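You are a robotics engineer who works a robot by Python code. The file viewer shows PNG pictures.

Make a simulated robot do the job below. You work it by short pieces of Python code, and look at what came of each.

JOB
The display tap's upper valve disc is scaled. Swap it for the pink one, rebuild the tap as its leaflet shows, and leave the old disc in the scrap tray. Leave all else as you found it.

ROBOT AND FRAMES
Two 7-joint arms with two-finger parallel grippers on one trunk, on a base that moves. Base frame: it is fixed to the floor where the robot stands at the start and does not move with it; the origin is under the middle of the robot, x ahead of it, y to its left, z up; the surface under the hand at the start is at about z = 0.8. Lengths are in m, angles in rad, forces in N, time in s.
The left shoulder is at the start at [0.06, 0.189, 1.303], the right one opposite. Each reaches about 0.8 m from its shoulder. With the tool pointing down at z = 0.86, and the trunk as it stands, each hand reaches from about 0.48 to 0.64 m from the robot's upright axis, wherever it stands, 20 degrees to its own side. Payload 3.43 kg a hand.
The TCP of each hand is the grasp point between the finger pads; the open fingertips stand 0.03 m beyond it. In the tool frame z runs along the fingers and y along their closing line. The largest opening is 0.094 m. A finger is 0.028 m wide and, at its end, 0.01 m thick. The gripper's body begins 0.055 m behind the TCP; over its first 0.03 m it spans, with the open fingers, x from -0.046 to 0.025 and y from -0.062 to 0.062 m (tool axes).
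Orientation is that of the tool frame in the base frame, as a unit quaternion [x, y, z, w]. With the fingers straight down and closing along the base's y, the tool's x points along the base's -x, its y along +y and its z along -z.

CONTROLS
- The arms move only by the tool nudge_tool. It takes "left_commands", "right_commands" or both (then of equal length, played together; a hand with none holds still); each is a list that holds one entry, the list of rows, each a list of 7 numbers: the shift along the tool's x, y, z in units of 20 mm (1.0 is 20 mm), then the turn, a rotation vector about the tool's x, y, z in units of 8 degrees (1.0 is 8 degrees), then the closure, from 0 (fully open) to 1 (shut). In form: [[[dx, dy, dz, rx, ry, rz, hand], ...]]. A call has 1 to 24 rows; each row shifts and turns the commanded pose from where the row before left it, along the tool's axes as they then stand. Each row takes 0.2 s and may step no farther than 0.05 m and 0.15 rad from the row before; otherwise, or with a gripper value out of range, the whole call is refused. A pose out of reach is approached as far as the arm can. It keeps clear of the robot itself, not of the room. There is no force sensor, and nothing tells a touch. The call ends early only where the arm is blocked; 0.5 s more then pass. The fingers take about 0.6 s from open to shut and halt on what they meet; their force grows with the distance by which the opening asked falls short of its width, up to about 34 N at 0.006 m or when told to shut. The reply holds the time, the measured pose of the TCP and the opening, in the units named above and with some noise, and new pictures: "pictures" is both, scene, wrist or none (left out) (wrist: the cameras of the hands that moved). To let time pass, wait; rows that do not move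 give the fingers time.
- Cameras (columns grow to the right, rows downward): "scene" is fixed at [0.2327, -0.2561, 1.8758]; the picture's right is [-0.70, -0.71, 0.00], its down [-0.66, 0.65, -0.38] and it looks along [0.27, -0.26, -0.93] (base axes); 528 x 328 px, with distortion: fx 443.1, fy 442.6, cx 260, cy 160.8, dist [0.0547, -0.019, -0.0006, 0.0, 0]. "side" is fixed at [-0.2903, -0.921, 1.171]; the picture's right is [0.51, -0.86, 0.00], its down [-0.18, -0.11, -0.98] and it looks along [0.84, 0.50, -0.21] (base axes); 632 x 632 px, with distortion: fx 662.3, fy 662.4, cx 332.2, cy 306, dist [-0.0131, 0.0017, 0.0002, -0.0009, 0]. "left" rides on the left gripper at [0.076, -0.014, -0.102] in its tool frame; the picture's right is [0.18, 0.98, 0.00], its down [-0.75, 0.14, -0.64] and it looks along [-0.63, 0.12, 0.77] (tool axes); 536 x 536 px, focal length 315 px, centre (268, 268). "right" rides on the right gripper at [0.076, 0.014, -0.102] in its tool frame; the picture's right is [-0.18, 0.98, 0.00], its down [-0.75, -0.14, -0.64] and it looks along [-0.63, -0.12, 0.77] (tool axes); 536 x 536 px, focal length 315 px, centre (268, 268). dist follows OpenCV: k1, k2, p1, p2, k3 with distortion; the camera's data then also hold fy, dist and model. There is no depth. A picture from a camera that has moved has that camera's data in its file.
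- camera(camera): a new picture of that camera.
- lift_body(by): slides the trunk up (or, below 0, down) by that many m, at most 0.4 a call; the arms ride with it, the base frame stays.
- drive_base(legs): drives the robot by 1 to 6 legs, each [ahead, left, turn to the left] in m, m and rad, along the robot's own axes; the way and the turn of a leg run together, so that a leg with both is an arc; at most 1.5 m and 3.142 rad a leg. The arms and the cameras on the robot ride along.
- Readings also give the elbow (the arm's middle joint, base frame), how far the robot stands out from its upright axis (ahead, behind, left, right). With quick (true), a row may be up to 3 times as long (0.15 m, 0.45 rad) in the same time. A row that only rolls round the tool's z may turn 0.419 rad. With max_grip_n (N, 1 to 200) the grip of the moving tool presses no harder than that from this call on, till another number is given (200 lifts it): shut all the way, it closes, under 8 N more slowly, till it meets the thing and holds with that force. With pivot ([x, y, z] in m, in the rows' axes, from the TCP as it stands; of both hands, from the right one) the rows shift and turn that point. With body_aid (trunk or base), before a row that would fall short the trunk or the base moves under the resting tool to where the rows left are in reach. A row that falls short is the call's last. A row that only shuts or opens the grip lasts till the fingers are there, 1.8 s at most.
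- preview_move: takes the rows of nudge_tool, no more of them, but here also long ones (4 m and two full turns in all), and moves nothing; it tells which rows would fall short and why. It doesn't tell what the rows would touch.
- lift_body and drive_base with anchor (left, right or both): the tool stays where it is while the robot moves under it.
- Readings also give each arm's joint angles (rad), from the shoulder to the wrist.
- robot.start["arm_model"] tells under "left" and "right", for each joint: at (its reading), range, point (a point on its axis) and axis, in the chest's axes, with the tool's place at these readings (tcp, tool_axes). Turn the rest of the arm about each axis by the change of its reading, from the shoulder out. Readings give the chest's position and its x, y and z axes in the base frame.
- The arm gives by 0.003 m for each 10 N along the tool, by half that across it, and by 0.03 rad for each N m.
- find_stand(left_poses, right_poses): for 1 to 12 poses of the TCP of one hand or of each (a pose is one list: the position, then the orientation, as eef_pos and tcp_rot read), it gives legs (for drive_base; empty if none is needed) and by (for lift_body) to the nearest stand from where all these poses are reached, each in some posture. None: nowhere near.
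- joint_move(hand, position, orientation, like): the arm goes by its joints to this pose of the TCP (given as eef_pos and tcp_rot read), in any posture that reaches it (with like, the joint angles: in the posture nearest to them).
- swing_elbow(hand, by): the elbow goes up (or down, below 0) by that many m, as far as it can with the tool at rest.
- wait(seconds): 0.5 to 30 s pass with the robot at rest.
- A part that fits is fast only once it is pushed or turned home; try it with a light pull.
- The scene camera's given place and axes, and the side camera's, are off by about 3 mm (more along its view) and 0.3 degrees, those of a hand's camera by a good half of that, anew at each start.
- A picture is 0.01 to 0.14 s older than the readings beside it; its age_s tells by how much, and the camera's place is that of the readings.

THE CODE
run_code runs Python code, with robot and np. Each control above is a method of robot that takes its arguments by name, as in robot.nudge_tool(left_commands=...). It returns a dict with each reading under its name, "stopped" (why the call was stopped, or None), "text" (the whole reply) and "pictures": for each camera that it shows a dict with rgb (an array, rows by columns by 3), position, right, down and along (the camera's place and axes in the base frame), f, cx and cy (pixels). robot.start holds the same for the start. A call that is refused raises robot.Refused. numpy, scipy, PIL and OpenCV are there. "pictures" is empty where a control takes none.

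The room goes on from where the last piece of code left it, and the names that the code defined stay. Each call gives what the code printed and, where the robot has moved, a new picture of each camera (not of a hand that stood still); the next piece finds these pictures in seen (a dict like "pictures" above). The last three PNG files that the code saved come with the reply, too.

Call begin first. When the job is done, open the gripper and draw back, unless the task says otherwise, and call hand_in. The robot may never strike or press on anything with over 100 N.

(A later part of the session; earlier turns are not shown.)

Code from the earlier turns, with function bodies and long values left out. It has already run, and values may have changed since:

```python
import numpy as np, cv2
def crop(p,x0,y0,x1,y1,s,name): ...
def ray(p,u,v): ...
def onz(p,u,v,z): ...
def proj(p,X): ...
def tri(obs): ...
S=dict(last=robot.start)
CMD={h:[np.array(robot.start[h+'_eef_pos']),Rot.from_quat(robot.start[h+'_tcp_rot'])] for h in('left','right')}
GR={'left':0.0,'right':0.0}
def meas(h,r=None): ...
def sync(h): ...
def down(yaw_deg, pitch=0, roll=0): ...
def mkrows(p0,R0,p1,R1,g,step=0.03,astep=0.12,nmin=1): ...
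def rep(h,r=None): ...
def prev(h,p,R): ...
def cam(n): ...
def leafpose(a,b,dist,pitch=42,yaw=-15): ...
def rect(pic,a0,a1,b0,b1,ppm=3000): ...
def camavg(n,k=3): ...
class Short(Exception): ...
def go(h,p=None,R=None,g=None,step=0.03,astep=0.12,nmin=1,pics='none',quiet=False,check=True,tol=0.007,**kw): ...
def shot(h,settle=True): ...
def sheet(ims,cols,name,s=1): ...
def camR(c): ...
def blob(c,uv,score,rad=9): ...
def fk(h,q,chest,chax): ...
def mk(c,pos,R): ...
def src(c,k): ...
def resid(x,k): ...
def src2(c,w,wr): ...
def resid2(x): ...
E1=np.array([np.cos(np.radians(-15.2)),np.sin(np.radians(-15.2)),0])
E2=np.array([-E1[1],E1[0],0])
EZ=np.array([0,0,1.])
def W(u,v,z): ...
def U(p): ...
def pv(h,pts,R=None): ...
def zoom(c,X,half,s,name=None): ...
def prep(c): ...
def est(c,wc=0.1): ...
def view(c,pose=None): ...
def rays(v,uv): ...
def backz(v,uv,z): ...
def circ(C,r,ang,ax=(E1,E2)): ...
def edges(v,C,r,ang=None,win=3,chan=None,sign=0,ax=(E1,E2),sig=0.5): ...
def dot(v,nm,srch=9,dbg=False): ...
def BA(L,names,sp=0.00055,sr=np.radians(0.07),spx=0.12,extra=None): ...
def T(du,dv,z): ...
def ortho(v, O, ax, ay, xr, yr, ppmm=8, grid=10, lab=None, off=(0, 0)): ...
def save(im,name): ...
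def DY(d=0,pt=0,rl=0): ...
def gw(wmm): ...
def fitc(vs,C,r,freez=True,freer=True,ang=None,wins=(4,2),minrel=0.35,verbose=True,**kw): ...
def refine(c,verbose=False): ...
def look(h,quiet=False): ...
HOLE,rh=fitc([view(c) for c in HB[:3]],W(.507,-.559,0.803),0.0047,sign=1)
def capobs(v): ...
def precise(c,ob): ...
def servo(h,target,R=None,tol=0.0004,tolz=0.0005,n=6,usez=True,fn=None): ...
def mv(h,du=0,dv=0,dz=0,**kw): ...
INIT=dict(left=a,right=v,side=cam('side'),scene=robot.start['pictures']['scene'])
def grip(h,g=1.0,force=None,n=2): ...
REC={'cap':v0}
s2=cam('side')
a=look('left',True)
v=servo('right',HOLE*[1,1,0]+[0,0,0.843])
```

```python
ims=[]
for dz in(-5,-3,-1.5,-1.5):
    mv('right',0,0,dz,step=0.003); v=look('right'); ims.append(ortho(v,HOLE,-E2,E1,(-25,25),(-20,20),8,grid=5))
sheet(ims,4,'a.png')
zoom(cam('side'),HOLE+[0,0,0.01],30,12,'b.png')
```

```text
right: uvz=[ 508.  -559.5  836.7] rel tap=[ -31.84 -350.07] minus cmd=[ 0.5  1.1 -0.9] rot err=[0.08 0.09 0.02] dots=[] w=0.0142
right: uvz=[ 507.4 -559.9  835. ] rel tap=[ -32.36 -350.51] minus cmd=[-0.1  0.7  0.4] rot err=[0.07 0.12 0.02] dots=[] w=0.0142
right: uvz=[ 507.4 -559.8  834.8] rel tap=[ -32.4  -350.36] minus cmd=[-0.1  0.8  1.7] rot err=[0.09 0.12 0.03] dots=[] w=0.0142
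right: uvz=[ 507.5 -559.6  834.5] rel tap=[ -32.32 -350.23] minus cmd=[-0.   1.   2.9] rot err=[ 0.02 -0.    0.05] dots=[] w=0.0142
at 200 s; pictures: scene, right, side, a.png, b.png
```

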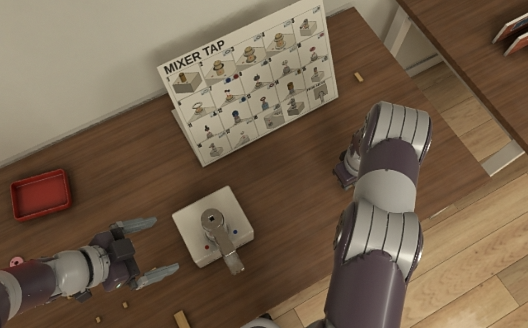

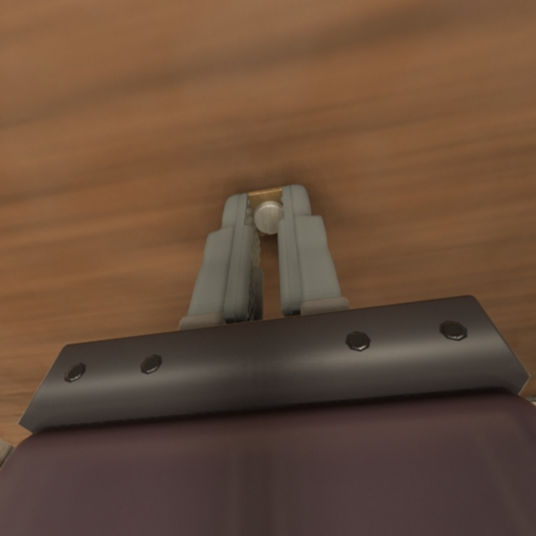

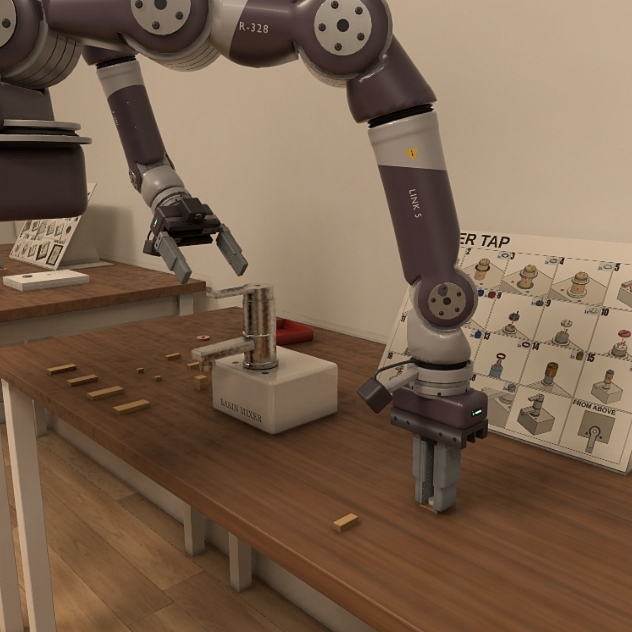

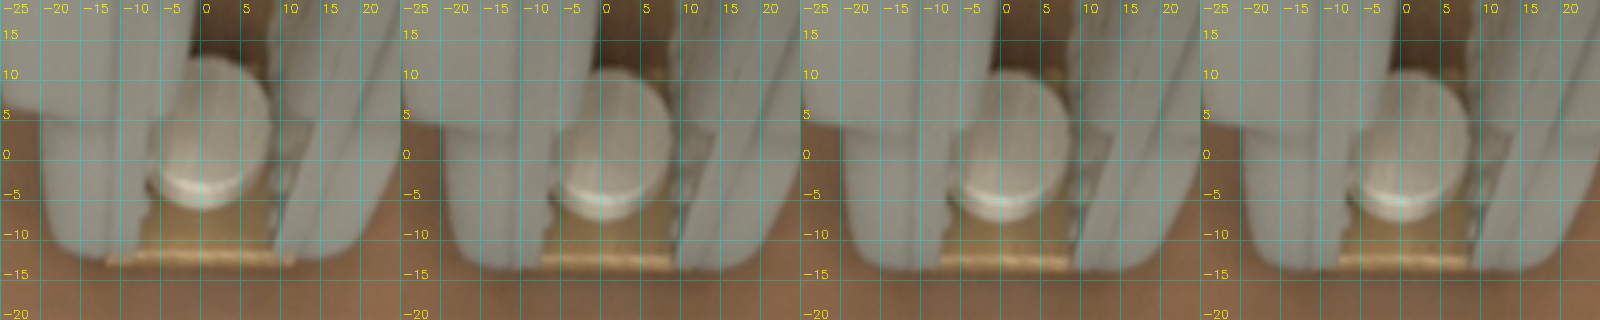

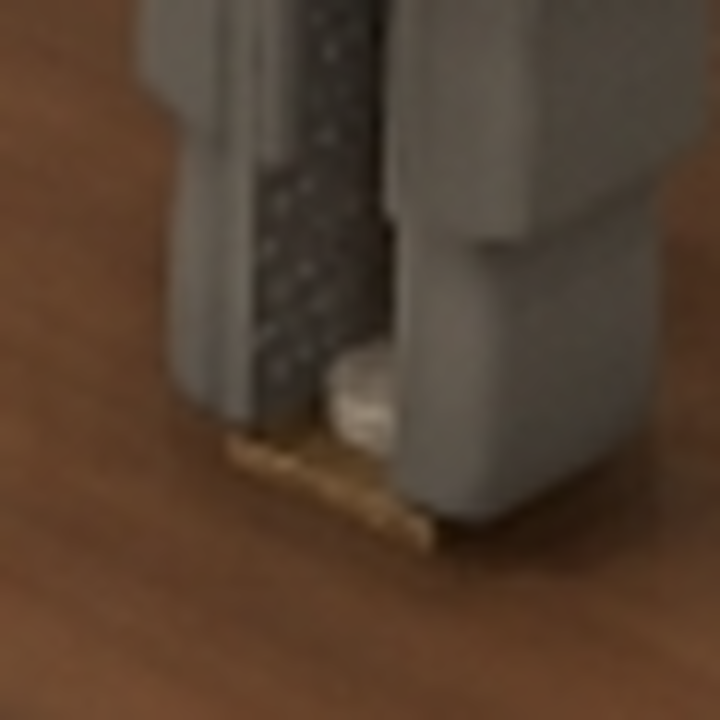

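```python
def release(h,w0,w1,n=5):
    rows=[[0,0,0,0,0,0,gw(w)] for w in np.linspace(w0,w1,n)]+[[0,0,0,0,0,0,gw(w1)]]
    GR[h]=gw(w1); r=robot.nudge_tool(**{h+'_commands':[rows]},pictures='none'); S['last']=r
    return r[h+'_gripper_width']
mv('right',0,0,2.3); v=look('right')
PL={'cap':(CMD['right'][0].copy(),v['tp'].copy(),CMD['right'][1])}
print(release('right',13,26))
mv('right',0,0,25,step=0.01); v=look('right')
save(ortho(v,HOLE+[0,0,0.0065],-E2,E1,(-25,25),(-25,25),14,grid=5),'a.png')
zoom(cam('side'),HOLE+[0,0,0.01],30,12,'b.png')
```

```text
right: uvz=[ 507.5 -559.5  835. ] rel tap=[ -32.32 -350.09] minus cmd=[-0.   1.1  1.1] rot err=[-0.04 -0.   -0.02] dots=[] w=0.0142
0.0253
right: uvz=[ 506.6 -559.3  858. ] rel tap=[ -33.16 -349.94] minus cmd=[-0.9  1.3 -0.9] rot err=[ 0.11 -0.17  0.03] dots=[] w=0.0253
at 205 s; pictures: scene, right, side, a.png, b.png
```

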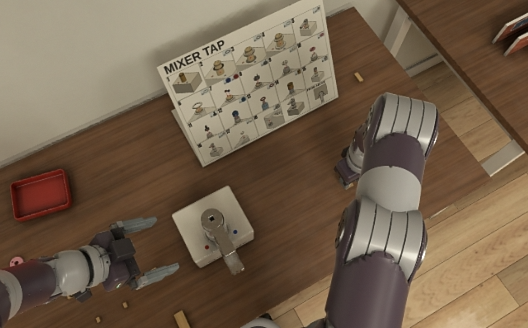

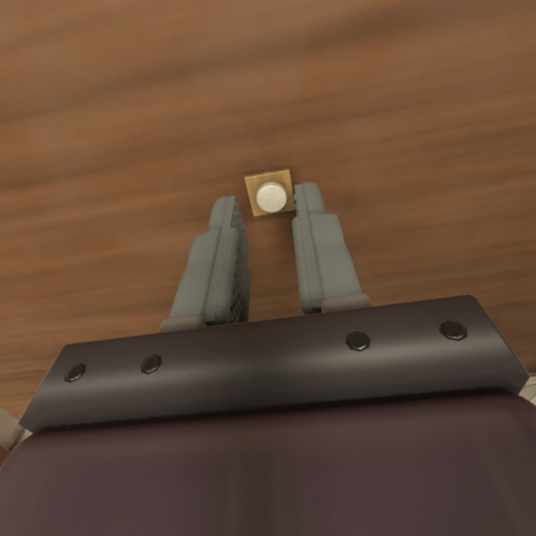

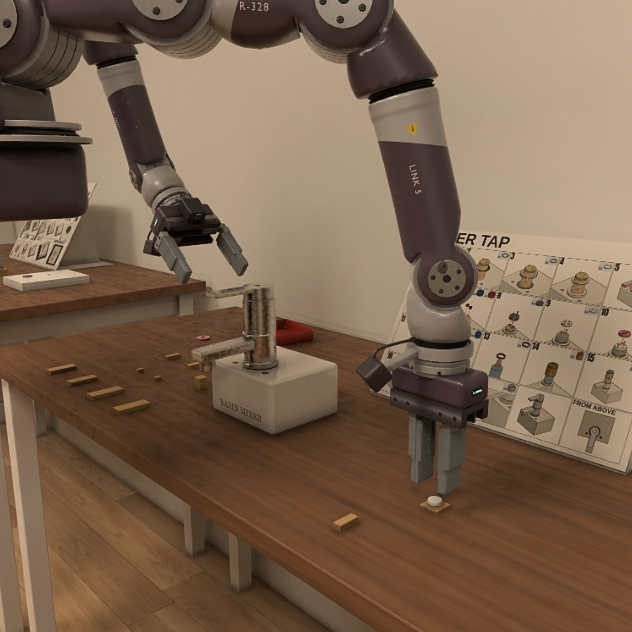

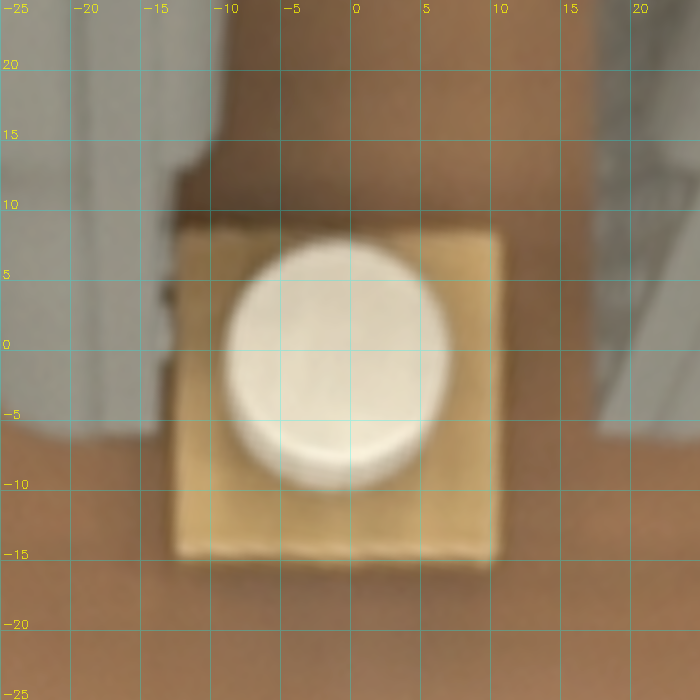

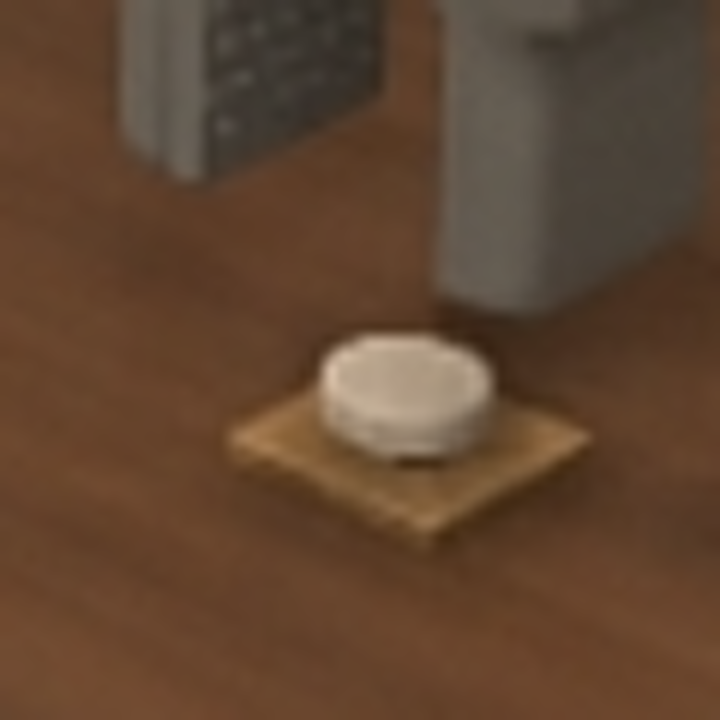

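```python
go('right',W(.51,-.52,1.06),quiet=True,g=gw(60))
go('right',T(0,0,1.06),quiet=True)
v=servo('right',T(0,0,1.05),tol=0.0007,tolz=0.002)
LEV0=v
save(ortho(v,T(0,0,1.000),-E2,E1,(-35,35),(-105,30),8,grid=5),'a.png')
mv('right',0,0,-36,step=0.01)
v=servo('right',T(0,0,1.013),tolz=0.001)
a=look('left',True)
save(ortho(a,T(0,0,0),-E1,EZ,(-40,70),(960,1025),10,grid=5),'b.png')
```

```text
right servo 1: err=[ 0.23  0.11 -0.66] uvz=[ 540.  -209.3 1049.3] minus cmd=[ 1.   2.9 -1.1] rot err=[ 0.08 -0.09  0.03] dots=['r'] w=0.0596
right servo 3: err=[ 0.06 -0.15 -0.05] uvz=[ 539.9 -209.6 1013. ] minus cmd=[ 0.3  1.  -1.1] rot err=[ 0.09 -0.09 -0.  ] dots=['r'] w=0.0596
at 217 s; pictures: scene, right, side, a.png, b.png
```

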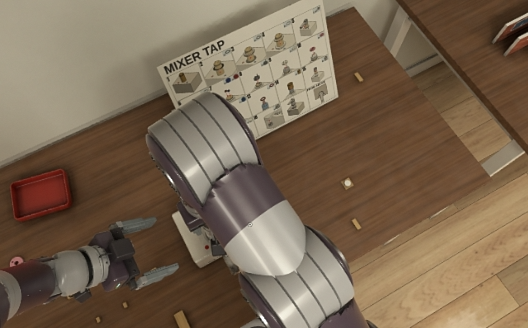

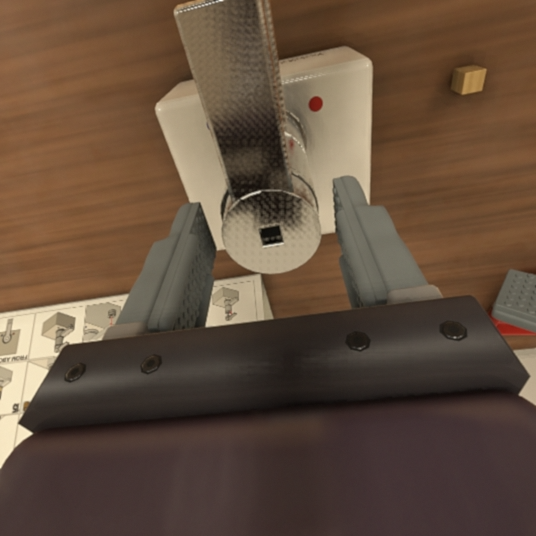

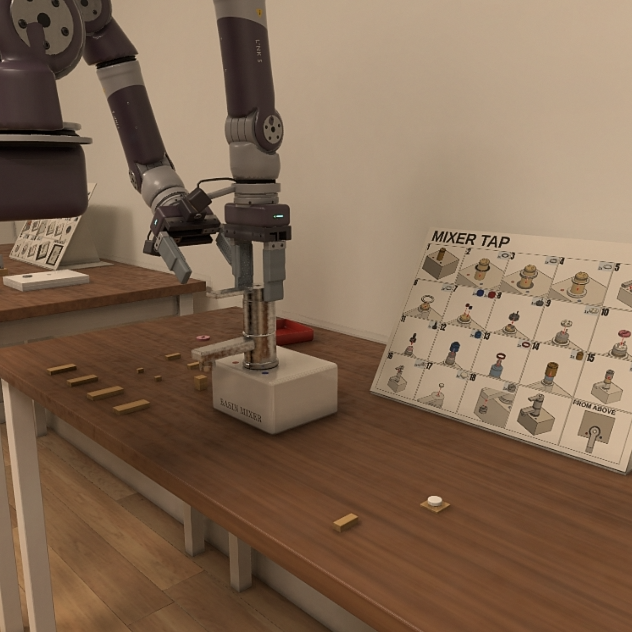

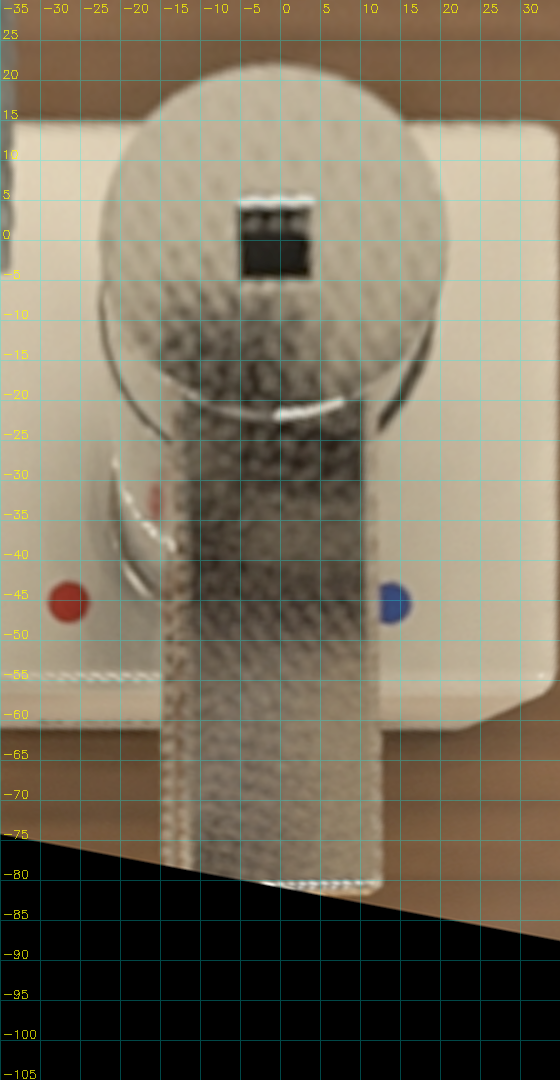

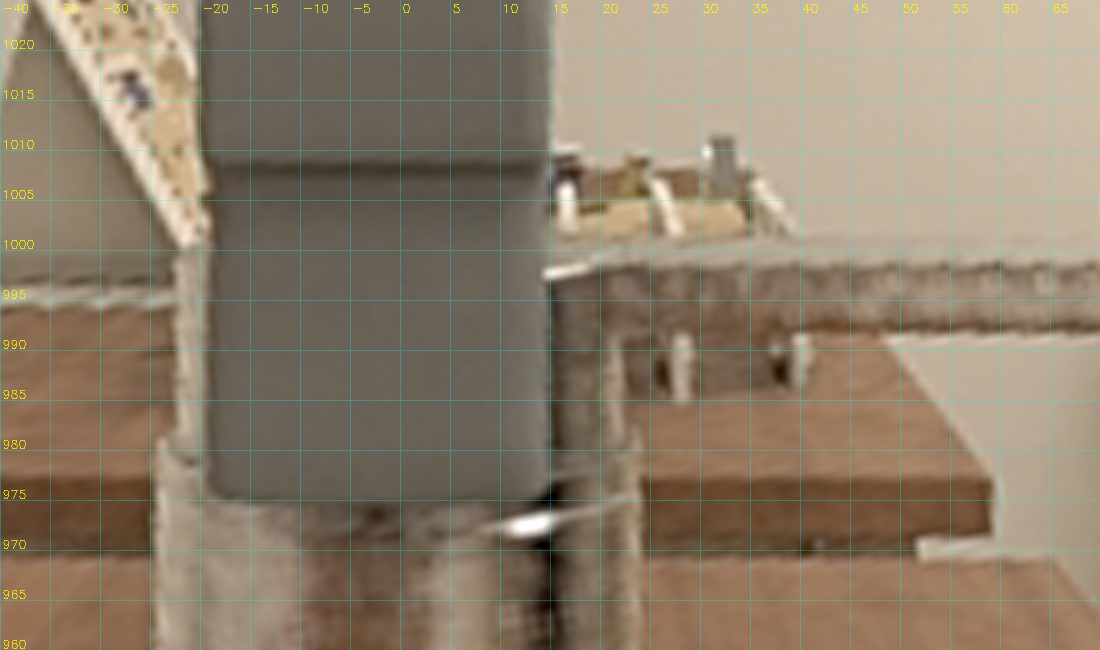

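```python
mv('right',0,0.6,0)
print(grip('right',1.0,30,4))
REC['lever']=v0=look('right')
for dz in(2,3,5):
    mv('right',0,0,dz,step=0.003); v=look('right')
a=look('left',True)
save(ortho(a,T(0,0,0),-E1,EZ,(-40,70),(960,1025),10,grid=5),'a.png')
```

```text
0.0431
right: uvz=[ 540.4 -209.7 1014.3] rel tap=[ 0.59 -0.29] minus cmd=[0.8 0.2 0.3] rot err=[ 0.1  -0.05  0.04] dots=['r'] w=0.0431
right: uvz=[ 540.2 -209.8 1015. ] rel tap=[ 0.39 -0.37] minus cmd=[ 0.6  0.2 -1. ] rot err=[ 0.1  -0.06  0.03] dots=['r'] w=0.0431
right: uvz=[ 539.8 -209.7 1018.5] rel tap=[-0.01 -0.34] minus cmd=[ 0.2  0.2 -0.6] rot err=[ 0.09  0.06 -0.05] dots=['r'] w=0.0431
right: uvz=[ 540.3 -209.3 1022.9] rel tap=[0.48 0.08] minus cmd=[ 0.7  0.6 -1.2] rot err=[ 0.08  0.1  -0.08] dots=['r'] w=0.0431
at 223 s; pictures: scene, right, side, a.png
```

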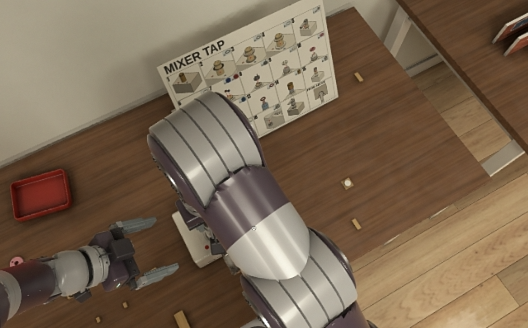

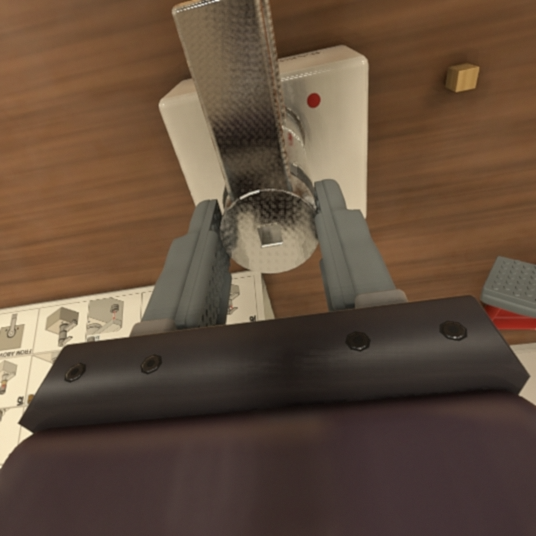

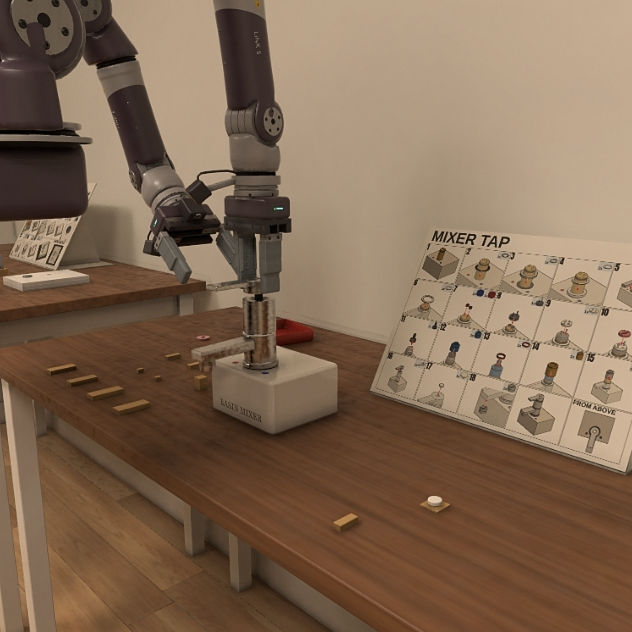

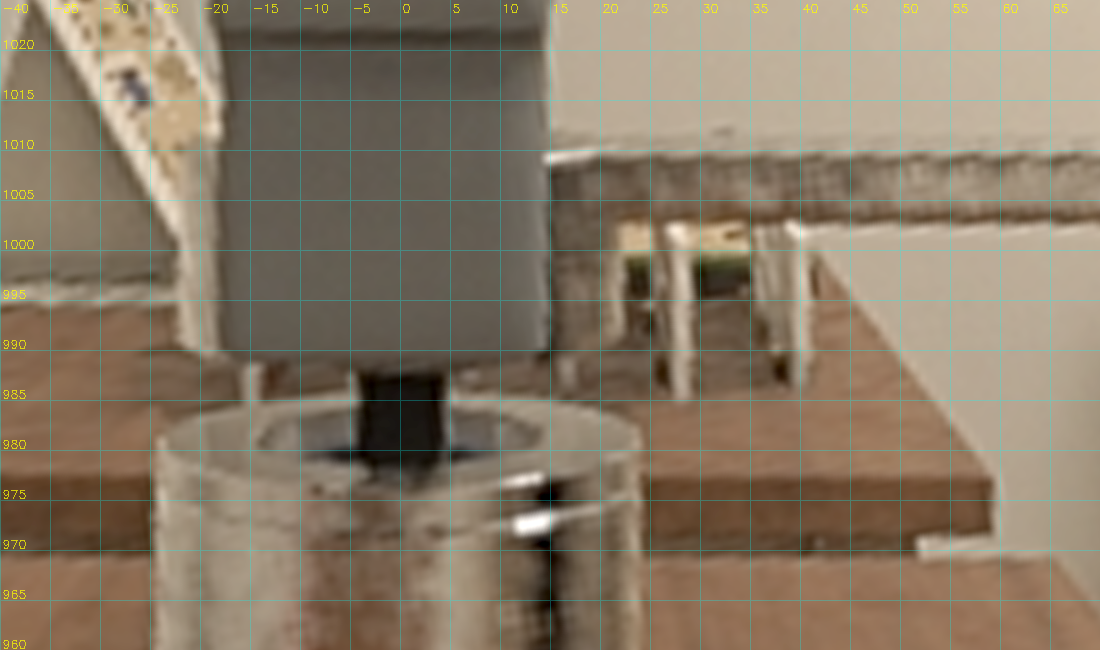

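```python
mv('right',0,0,10,step=0.003); v=look('right'); a=look('left',True); REC['lever_up']=(v,a)
save(ortho(a,T(0,0,0),-E1,EZ,(-40,70),(960,1025),10,grid=5),'a.png')
mv('right',0,0,25,step=0.01)
SP={'lever':(0.63,-0.465),'shroud':(0.635,-0.37),'nut':(0.555,-0.37),'housing':(0.475,-0.37),'stem':(0.465,-0.455)}
go('right',W(*SP['lever'],1.05),quiet=True)
go('right',W(*SP['lever'],0.86),quiet=True)
mv('right',0,0,-20,step=0.005); v=look('right')
for dz in(-4,-2,-1.5):
    mv('right',0,0,dz,step=0.003); v=look('right')
zoom(cam('side'),W(*SP['lever'],0.82)-E1*0.03,50,8,'b.png')
```

```text
right: uvz=[ 540.5 -208.7 1032. ] rel tap=[0.66 0.67] minus cmd=[ 0.9  1.2 -2. ] rot err=[ 0.07  0.09 -0.04] dots=['r'] w=0.0431
right: uvz=[ 629.  -465.   838.6] rel tap=[  89.19 -255.57] minus cmd=[-1.   0.  -1.4] rot err=[ 0.17  0.11 -0.07] dots=[] w=0.0431
right: uvz=[ 628.7 -464.6  835.1] rel tap=[  88.94 -255.18] minus cmd=[-1.3  0.4 -0.9] rot err=[ 0.18  0.07 -0.05] dots=[] w=0.0431
right: uvz=[ 629.2 -464.7  834. ] rel tap=[  89.36 -255.34] minus cmd=[-0.8  0.3  0. ] rot err=[ 0.19  0.11 -0.07] dots=[] w=0.0431
right: uvz=[ 629.8 -464.3  832.2] rel tap=[  90.02 -254.91] minus cmd=[-0.2  0.7 -0.3] rot err=[ 0.17  0.09 -0.03] dots=[] w=0.0431
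at 237 s; pictures: scene, right, side, a.png, b.png
```

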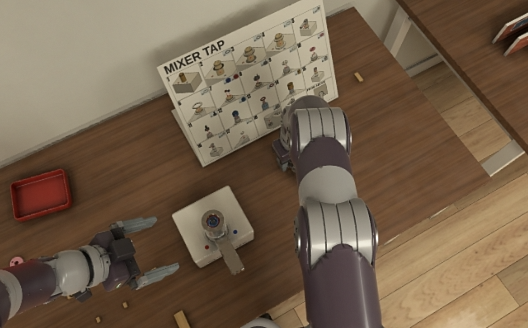

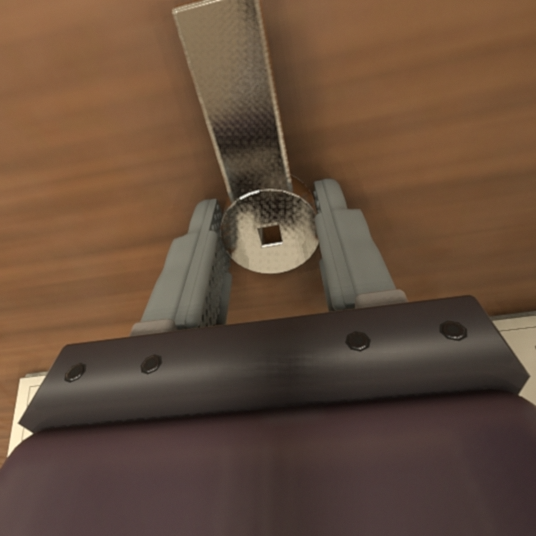

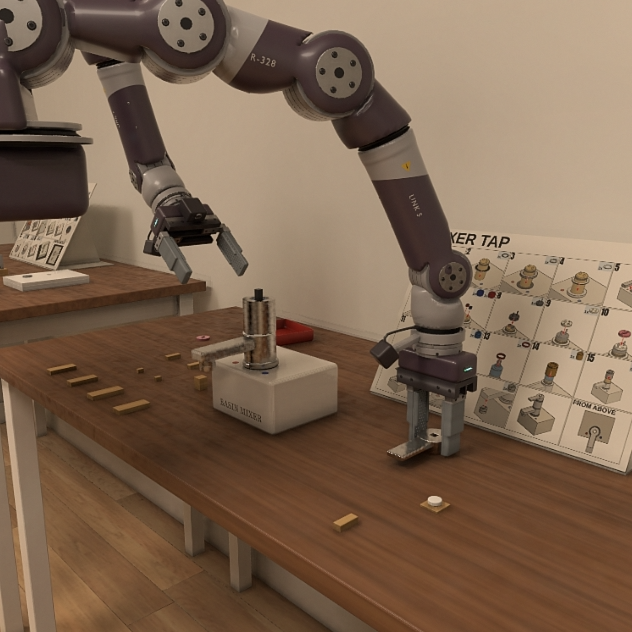

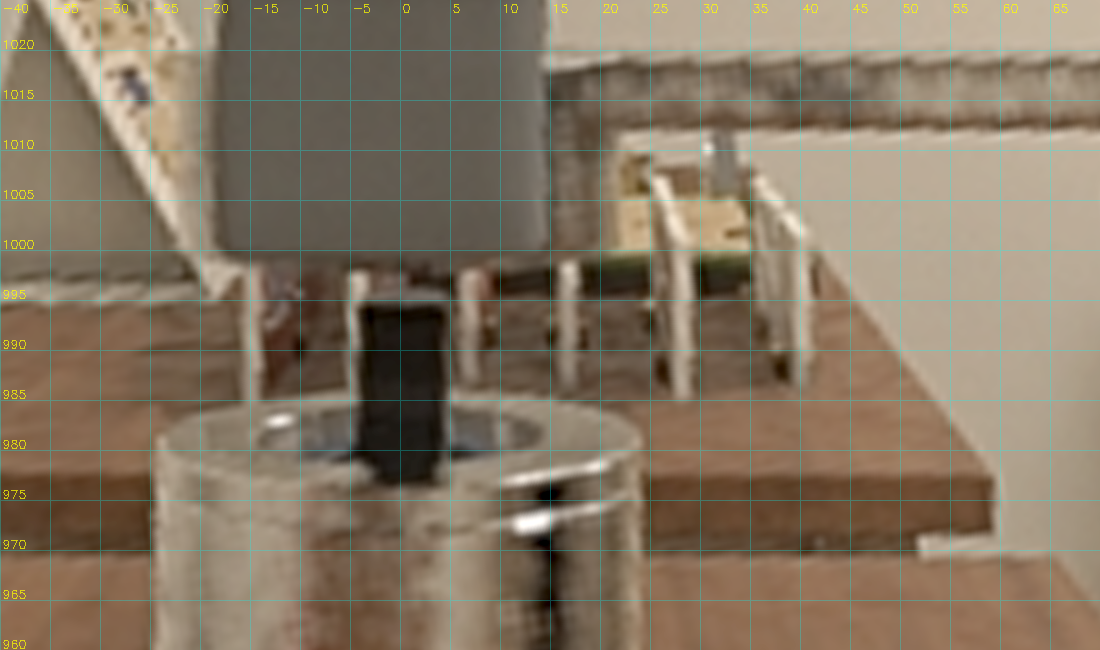

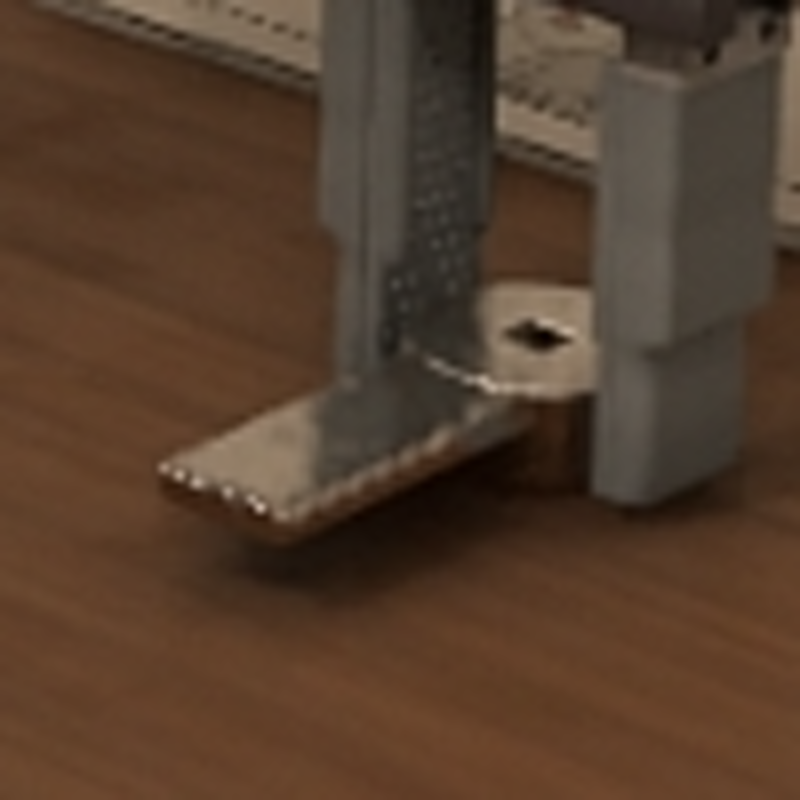

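```python
mv('right',0,0,-1.5); v=look('right')
mv('right',0,0,1.5); v=look('right')
PL['lever']=(CMD['right'][0].copy(),v['tp'].copy(),CMD['right'][1]); v1=v
print(release('right',42,58,8))
v=look('right')
sheet([v1['rgb'][:300,130:410],v['rgb'][:300,130:410]],2,'a.png',2)
zoom(cam('side'),W(*SP['lever'],0.82)-E1*0.03,50,8,'b.png')
```

```text
right: uvz=[ 630.6 -465.2  831.2] rel tap=[  90.8  -255.75] minus cmd=[ 0.6 -0.2  0.2] rot err=[ 0.1   0.07 -0.01] dots=[] w=0.0431
right: uvz=[ 628.9 -464.7  832.3] rel tap=[  89.09 -255.35] minus cmd=[-1.1  0.3 -0.2] rot err=[ 0.19  0.12 -0.04] dots=[] w=0.0431
0.0581
right: uvz=[ 629.3 -464.3  832.1] rel tap=[  89.52 -254.94] minus cmd=[-0.7  0.7 -0.4] rot err=[0.11 0.41 0.04] dots=[] w=0.0581
at 242 s; pictures: scene, right, side, a.png, b.png
```

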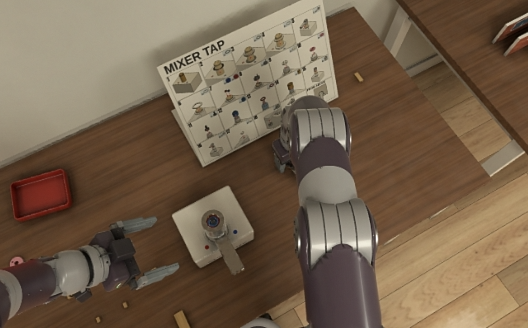

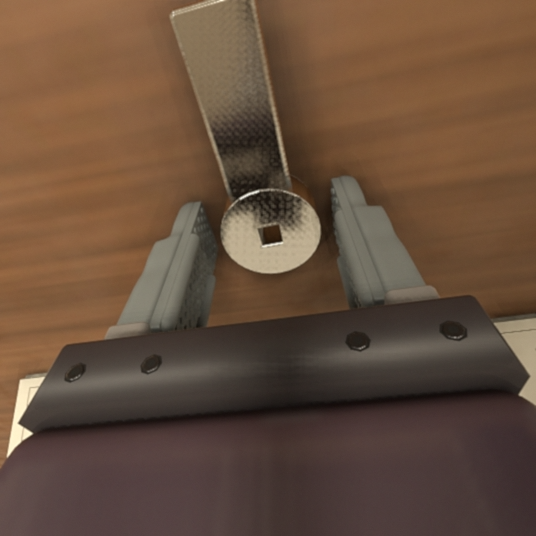

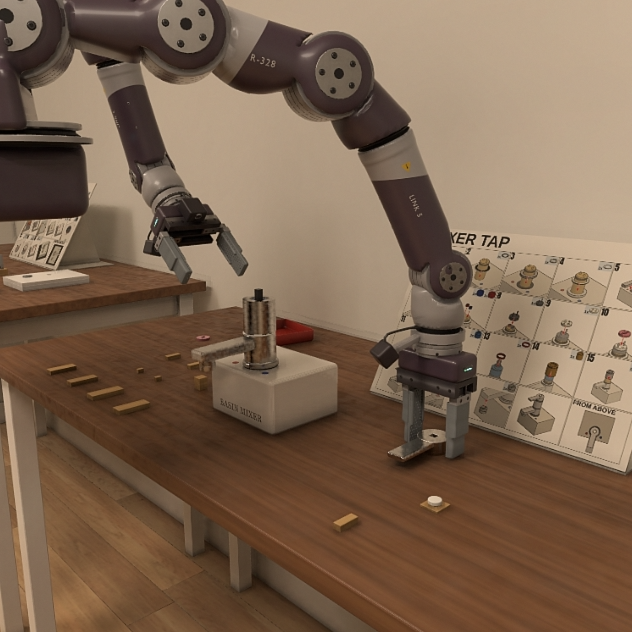

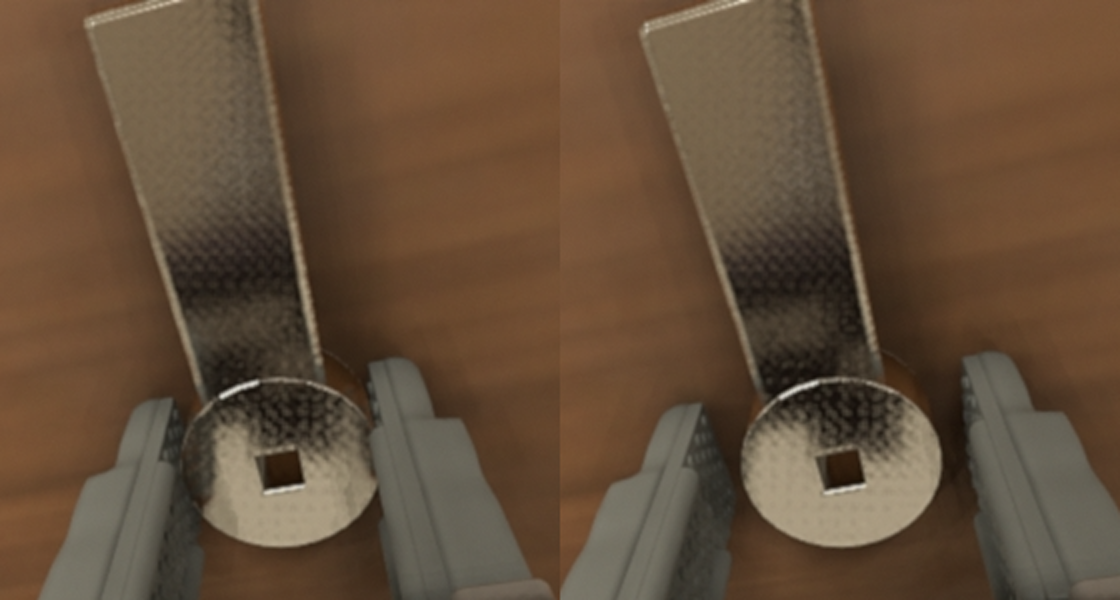

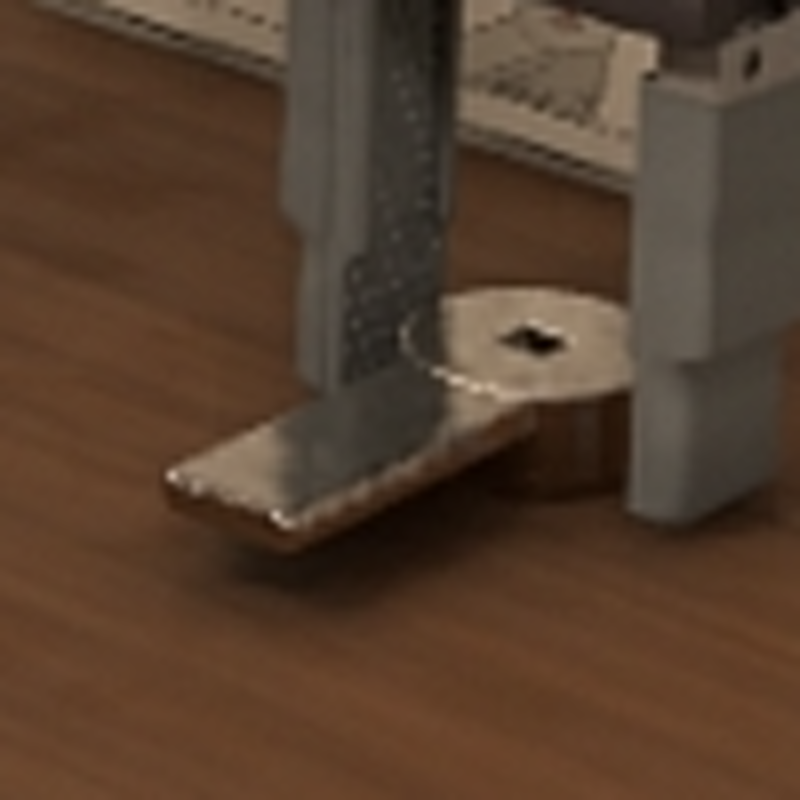

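```python
mv('right',0,0,40,step=0.015)
go('right',W(.60,-.44,1.06),quiet=True,g=gw(64))
go('left',W(.54,-.08,1.005),quiet=True)
go('right',T(0,0,1.06),quiet=True)
v=servo('right',T(0,0,1.045),tol=0.0007,tolz=0.002); SH0=v
save(ortho(v,T(0,0,0.995),-E2,E1,(-35,35),(-45,30),10,grid=5),'a.png')
mv('right',0,0,-57,step=0.01)
v=servo('right',T(0,0,0.9875),tolz=0.001)
a=look('left')
save(ortho(a,T(0,0,0),-E1,EZ,(-40,70),(915,1015),9,grid=5),'b.png')
```

```text
right servo 3: err=[-0.17 -0.37 -0.23] uvz=[ 539.6 -209.8 1044.8] minus cmd=[ 0.4  1.1 -1.6] rot err=[-0.04  0.26  0.07] dots=['b', 'r'] w=0.0643
right servo 3: err=[-0.11 -0.03 -0.3 ] uvz=[ 539.7 -209.4  987.2] minus cmd=[0.  1.3 0. ] rot err=[-0.01  0.28  0.06] dots=['b', 'r'] w=0.0643
left: uvz=[ 538.5  -81.1 1004.4] rel tap=[ -1.35 128.26] minus cmd=[-1.5 -1.1 -0.6] rot err=[ 0.29 -0.01 -0.05] dots=['r'] w=0.094
at 258 s; pictures: scene, right, left, side, a.png, b.png
```

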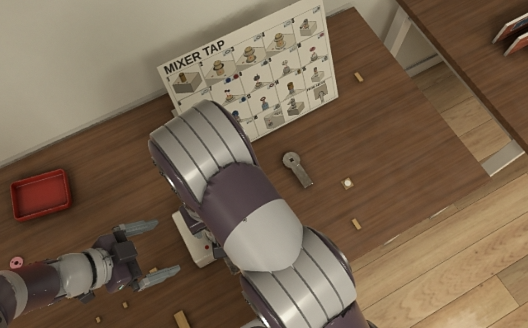

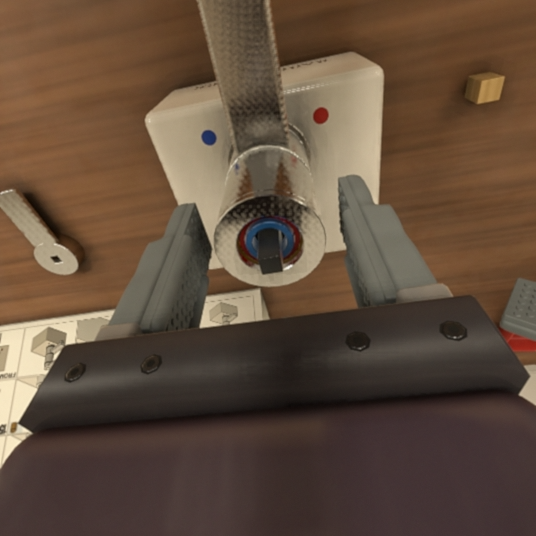

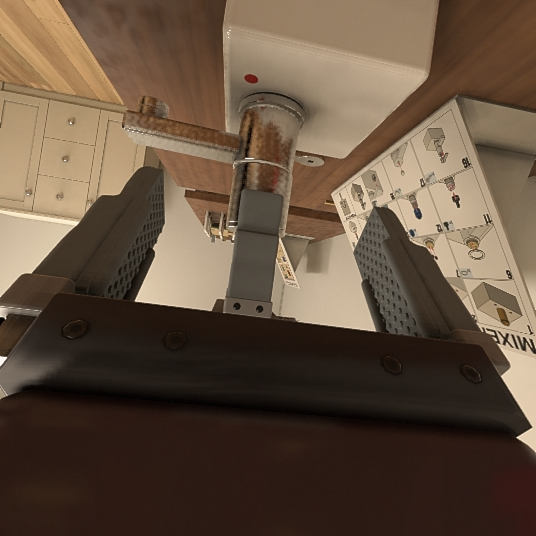

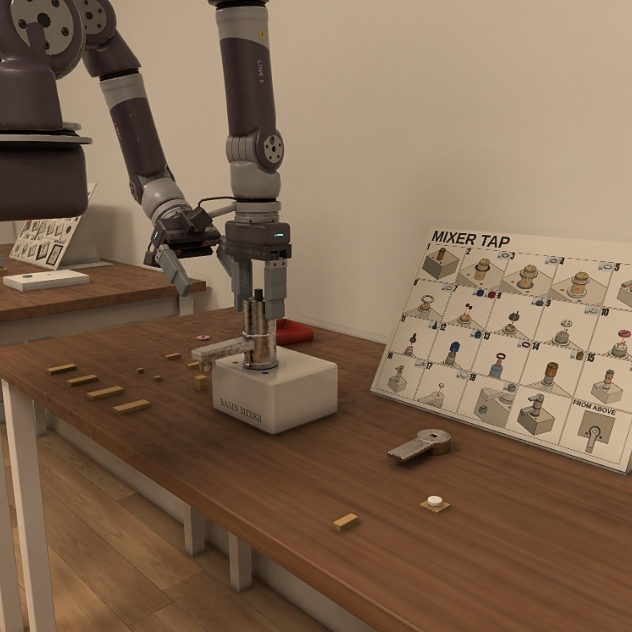

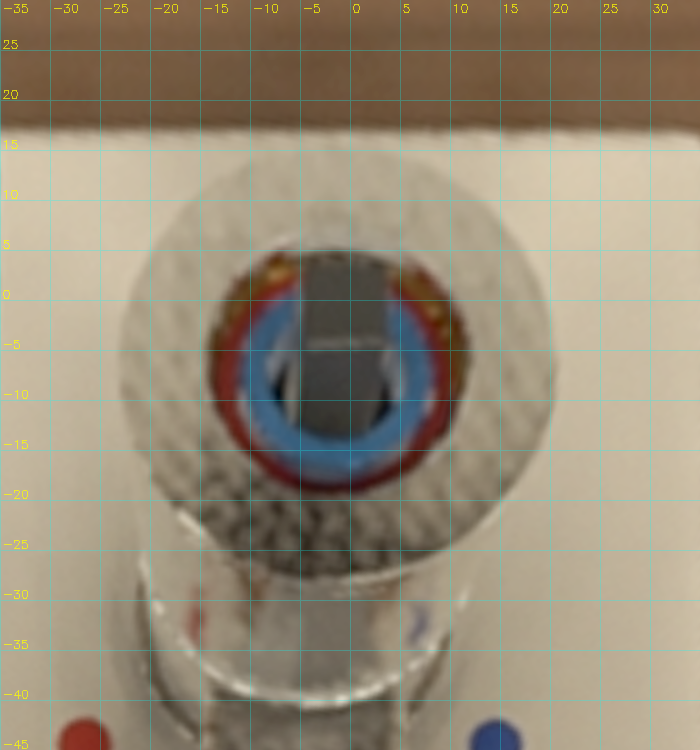

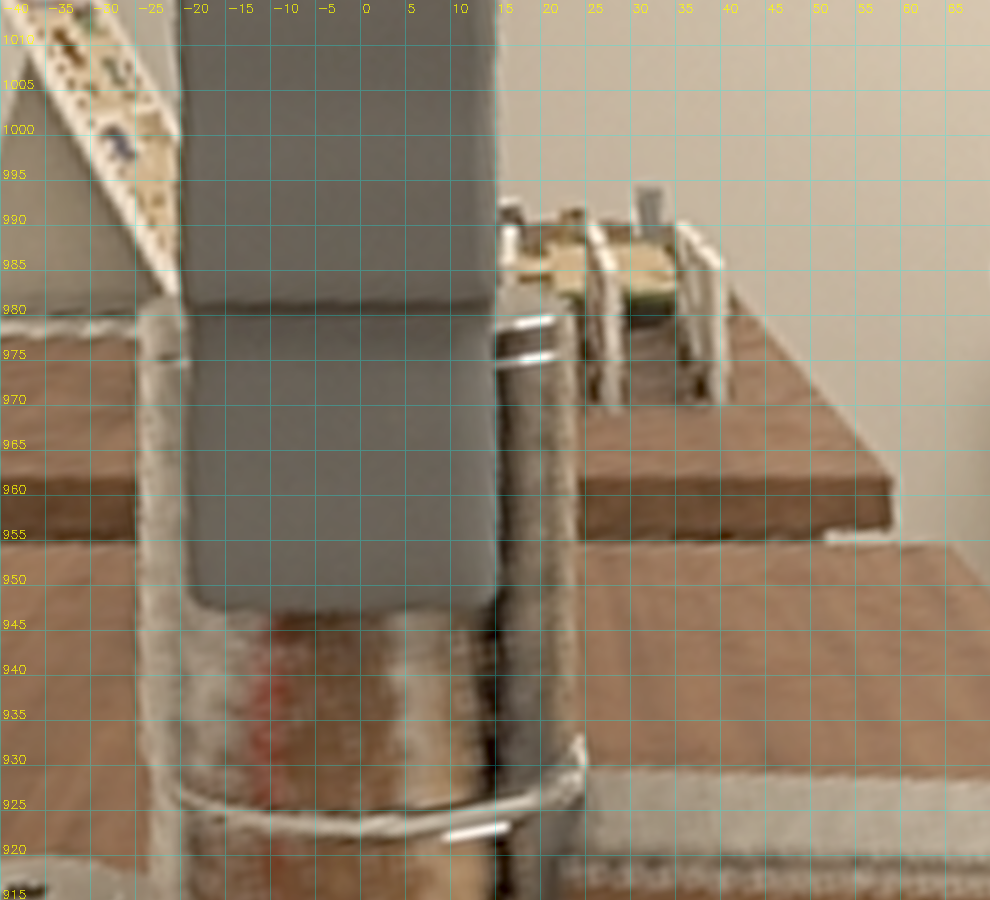

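```python
print(grip('right',1.0,25,4))
REC['shroud']=v0=look('right')
for dz in(2,2,3):
    mv('right',0,0,dz,step=0.003); v=look('right')
a=look('left',True)
save(ortho(a,T(0,0,0),-E1,EZ,(-40,70),(915,1015),9,grid=5),'a.png')
```

```text
0.0474
right: uvz=[ 539.6 -209.7  987.7] rel tap=[-0.23 -0.27] minus cmd=[-0.1  1.   0.5] rot err=[-0.12  0.14  0.02] dots=['b', 'r'] w=0.0474
right: uvz=[ 539.6 -209.7  987.7] rel tap=[-0.23 -0.28] minus cmd=[-0.1  1.  -1.4] rot err=[-0.12  0.15  0.02] dots=['b', 'r'] w=0.0474
right: uvz=[ 540.  -209.1  990.6] rel tap=[0.16 0.32] minus cmd=[ 0.3  1.6 -0.5] rot err=[-0.15  0.13 -0.02] dots=['b', 'r'] w=0.0474
right: uvz=[ 539.5 -209.5  993.4] rel tap=[-0.25 -0.1 ] minus cmd=[-0.1  1.2 -0.7] rot err=[-0.1   0.15  0.01] dots=['b', 'r'] w=0.0474
at 263 s; pictures: scene, right, side, a.png
```

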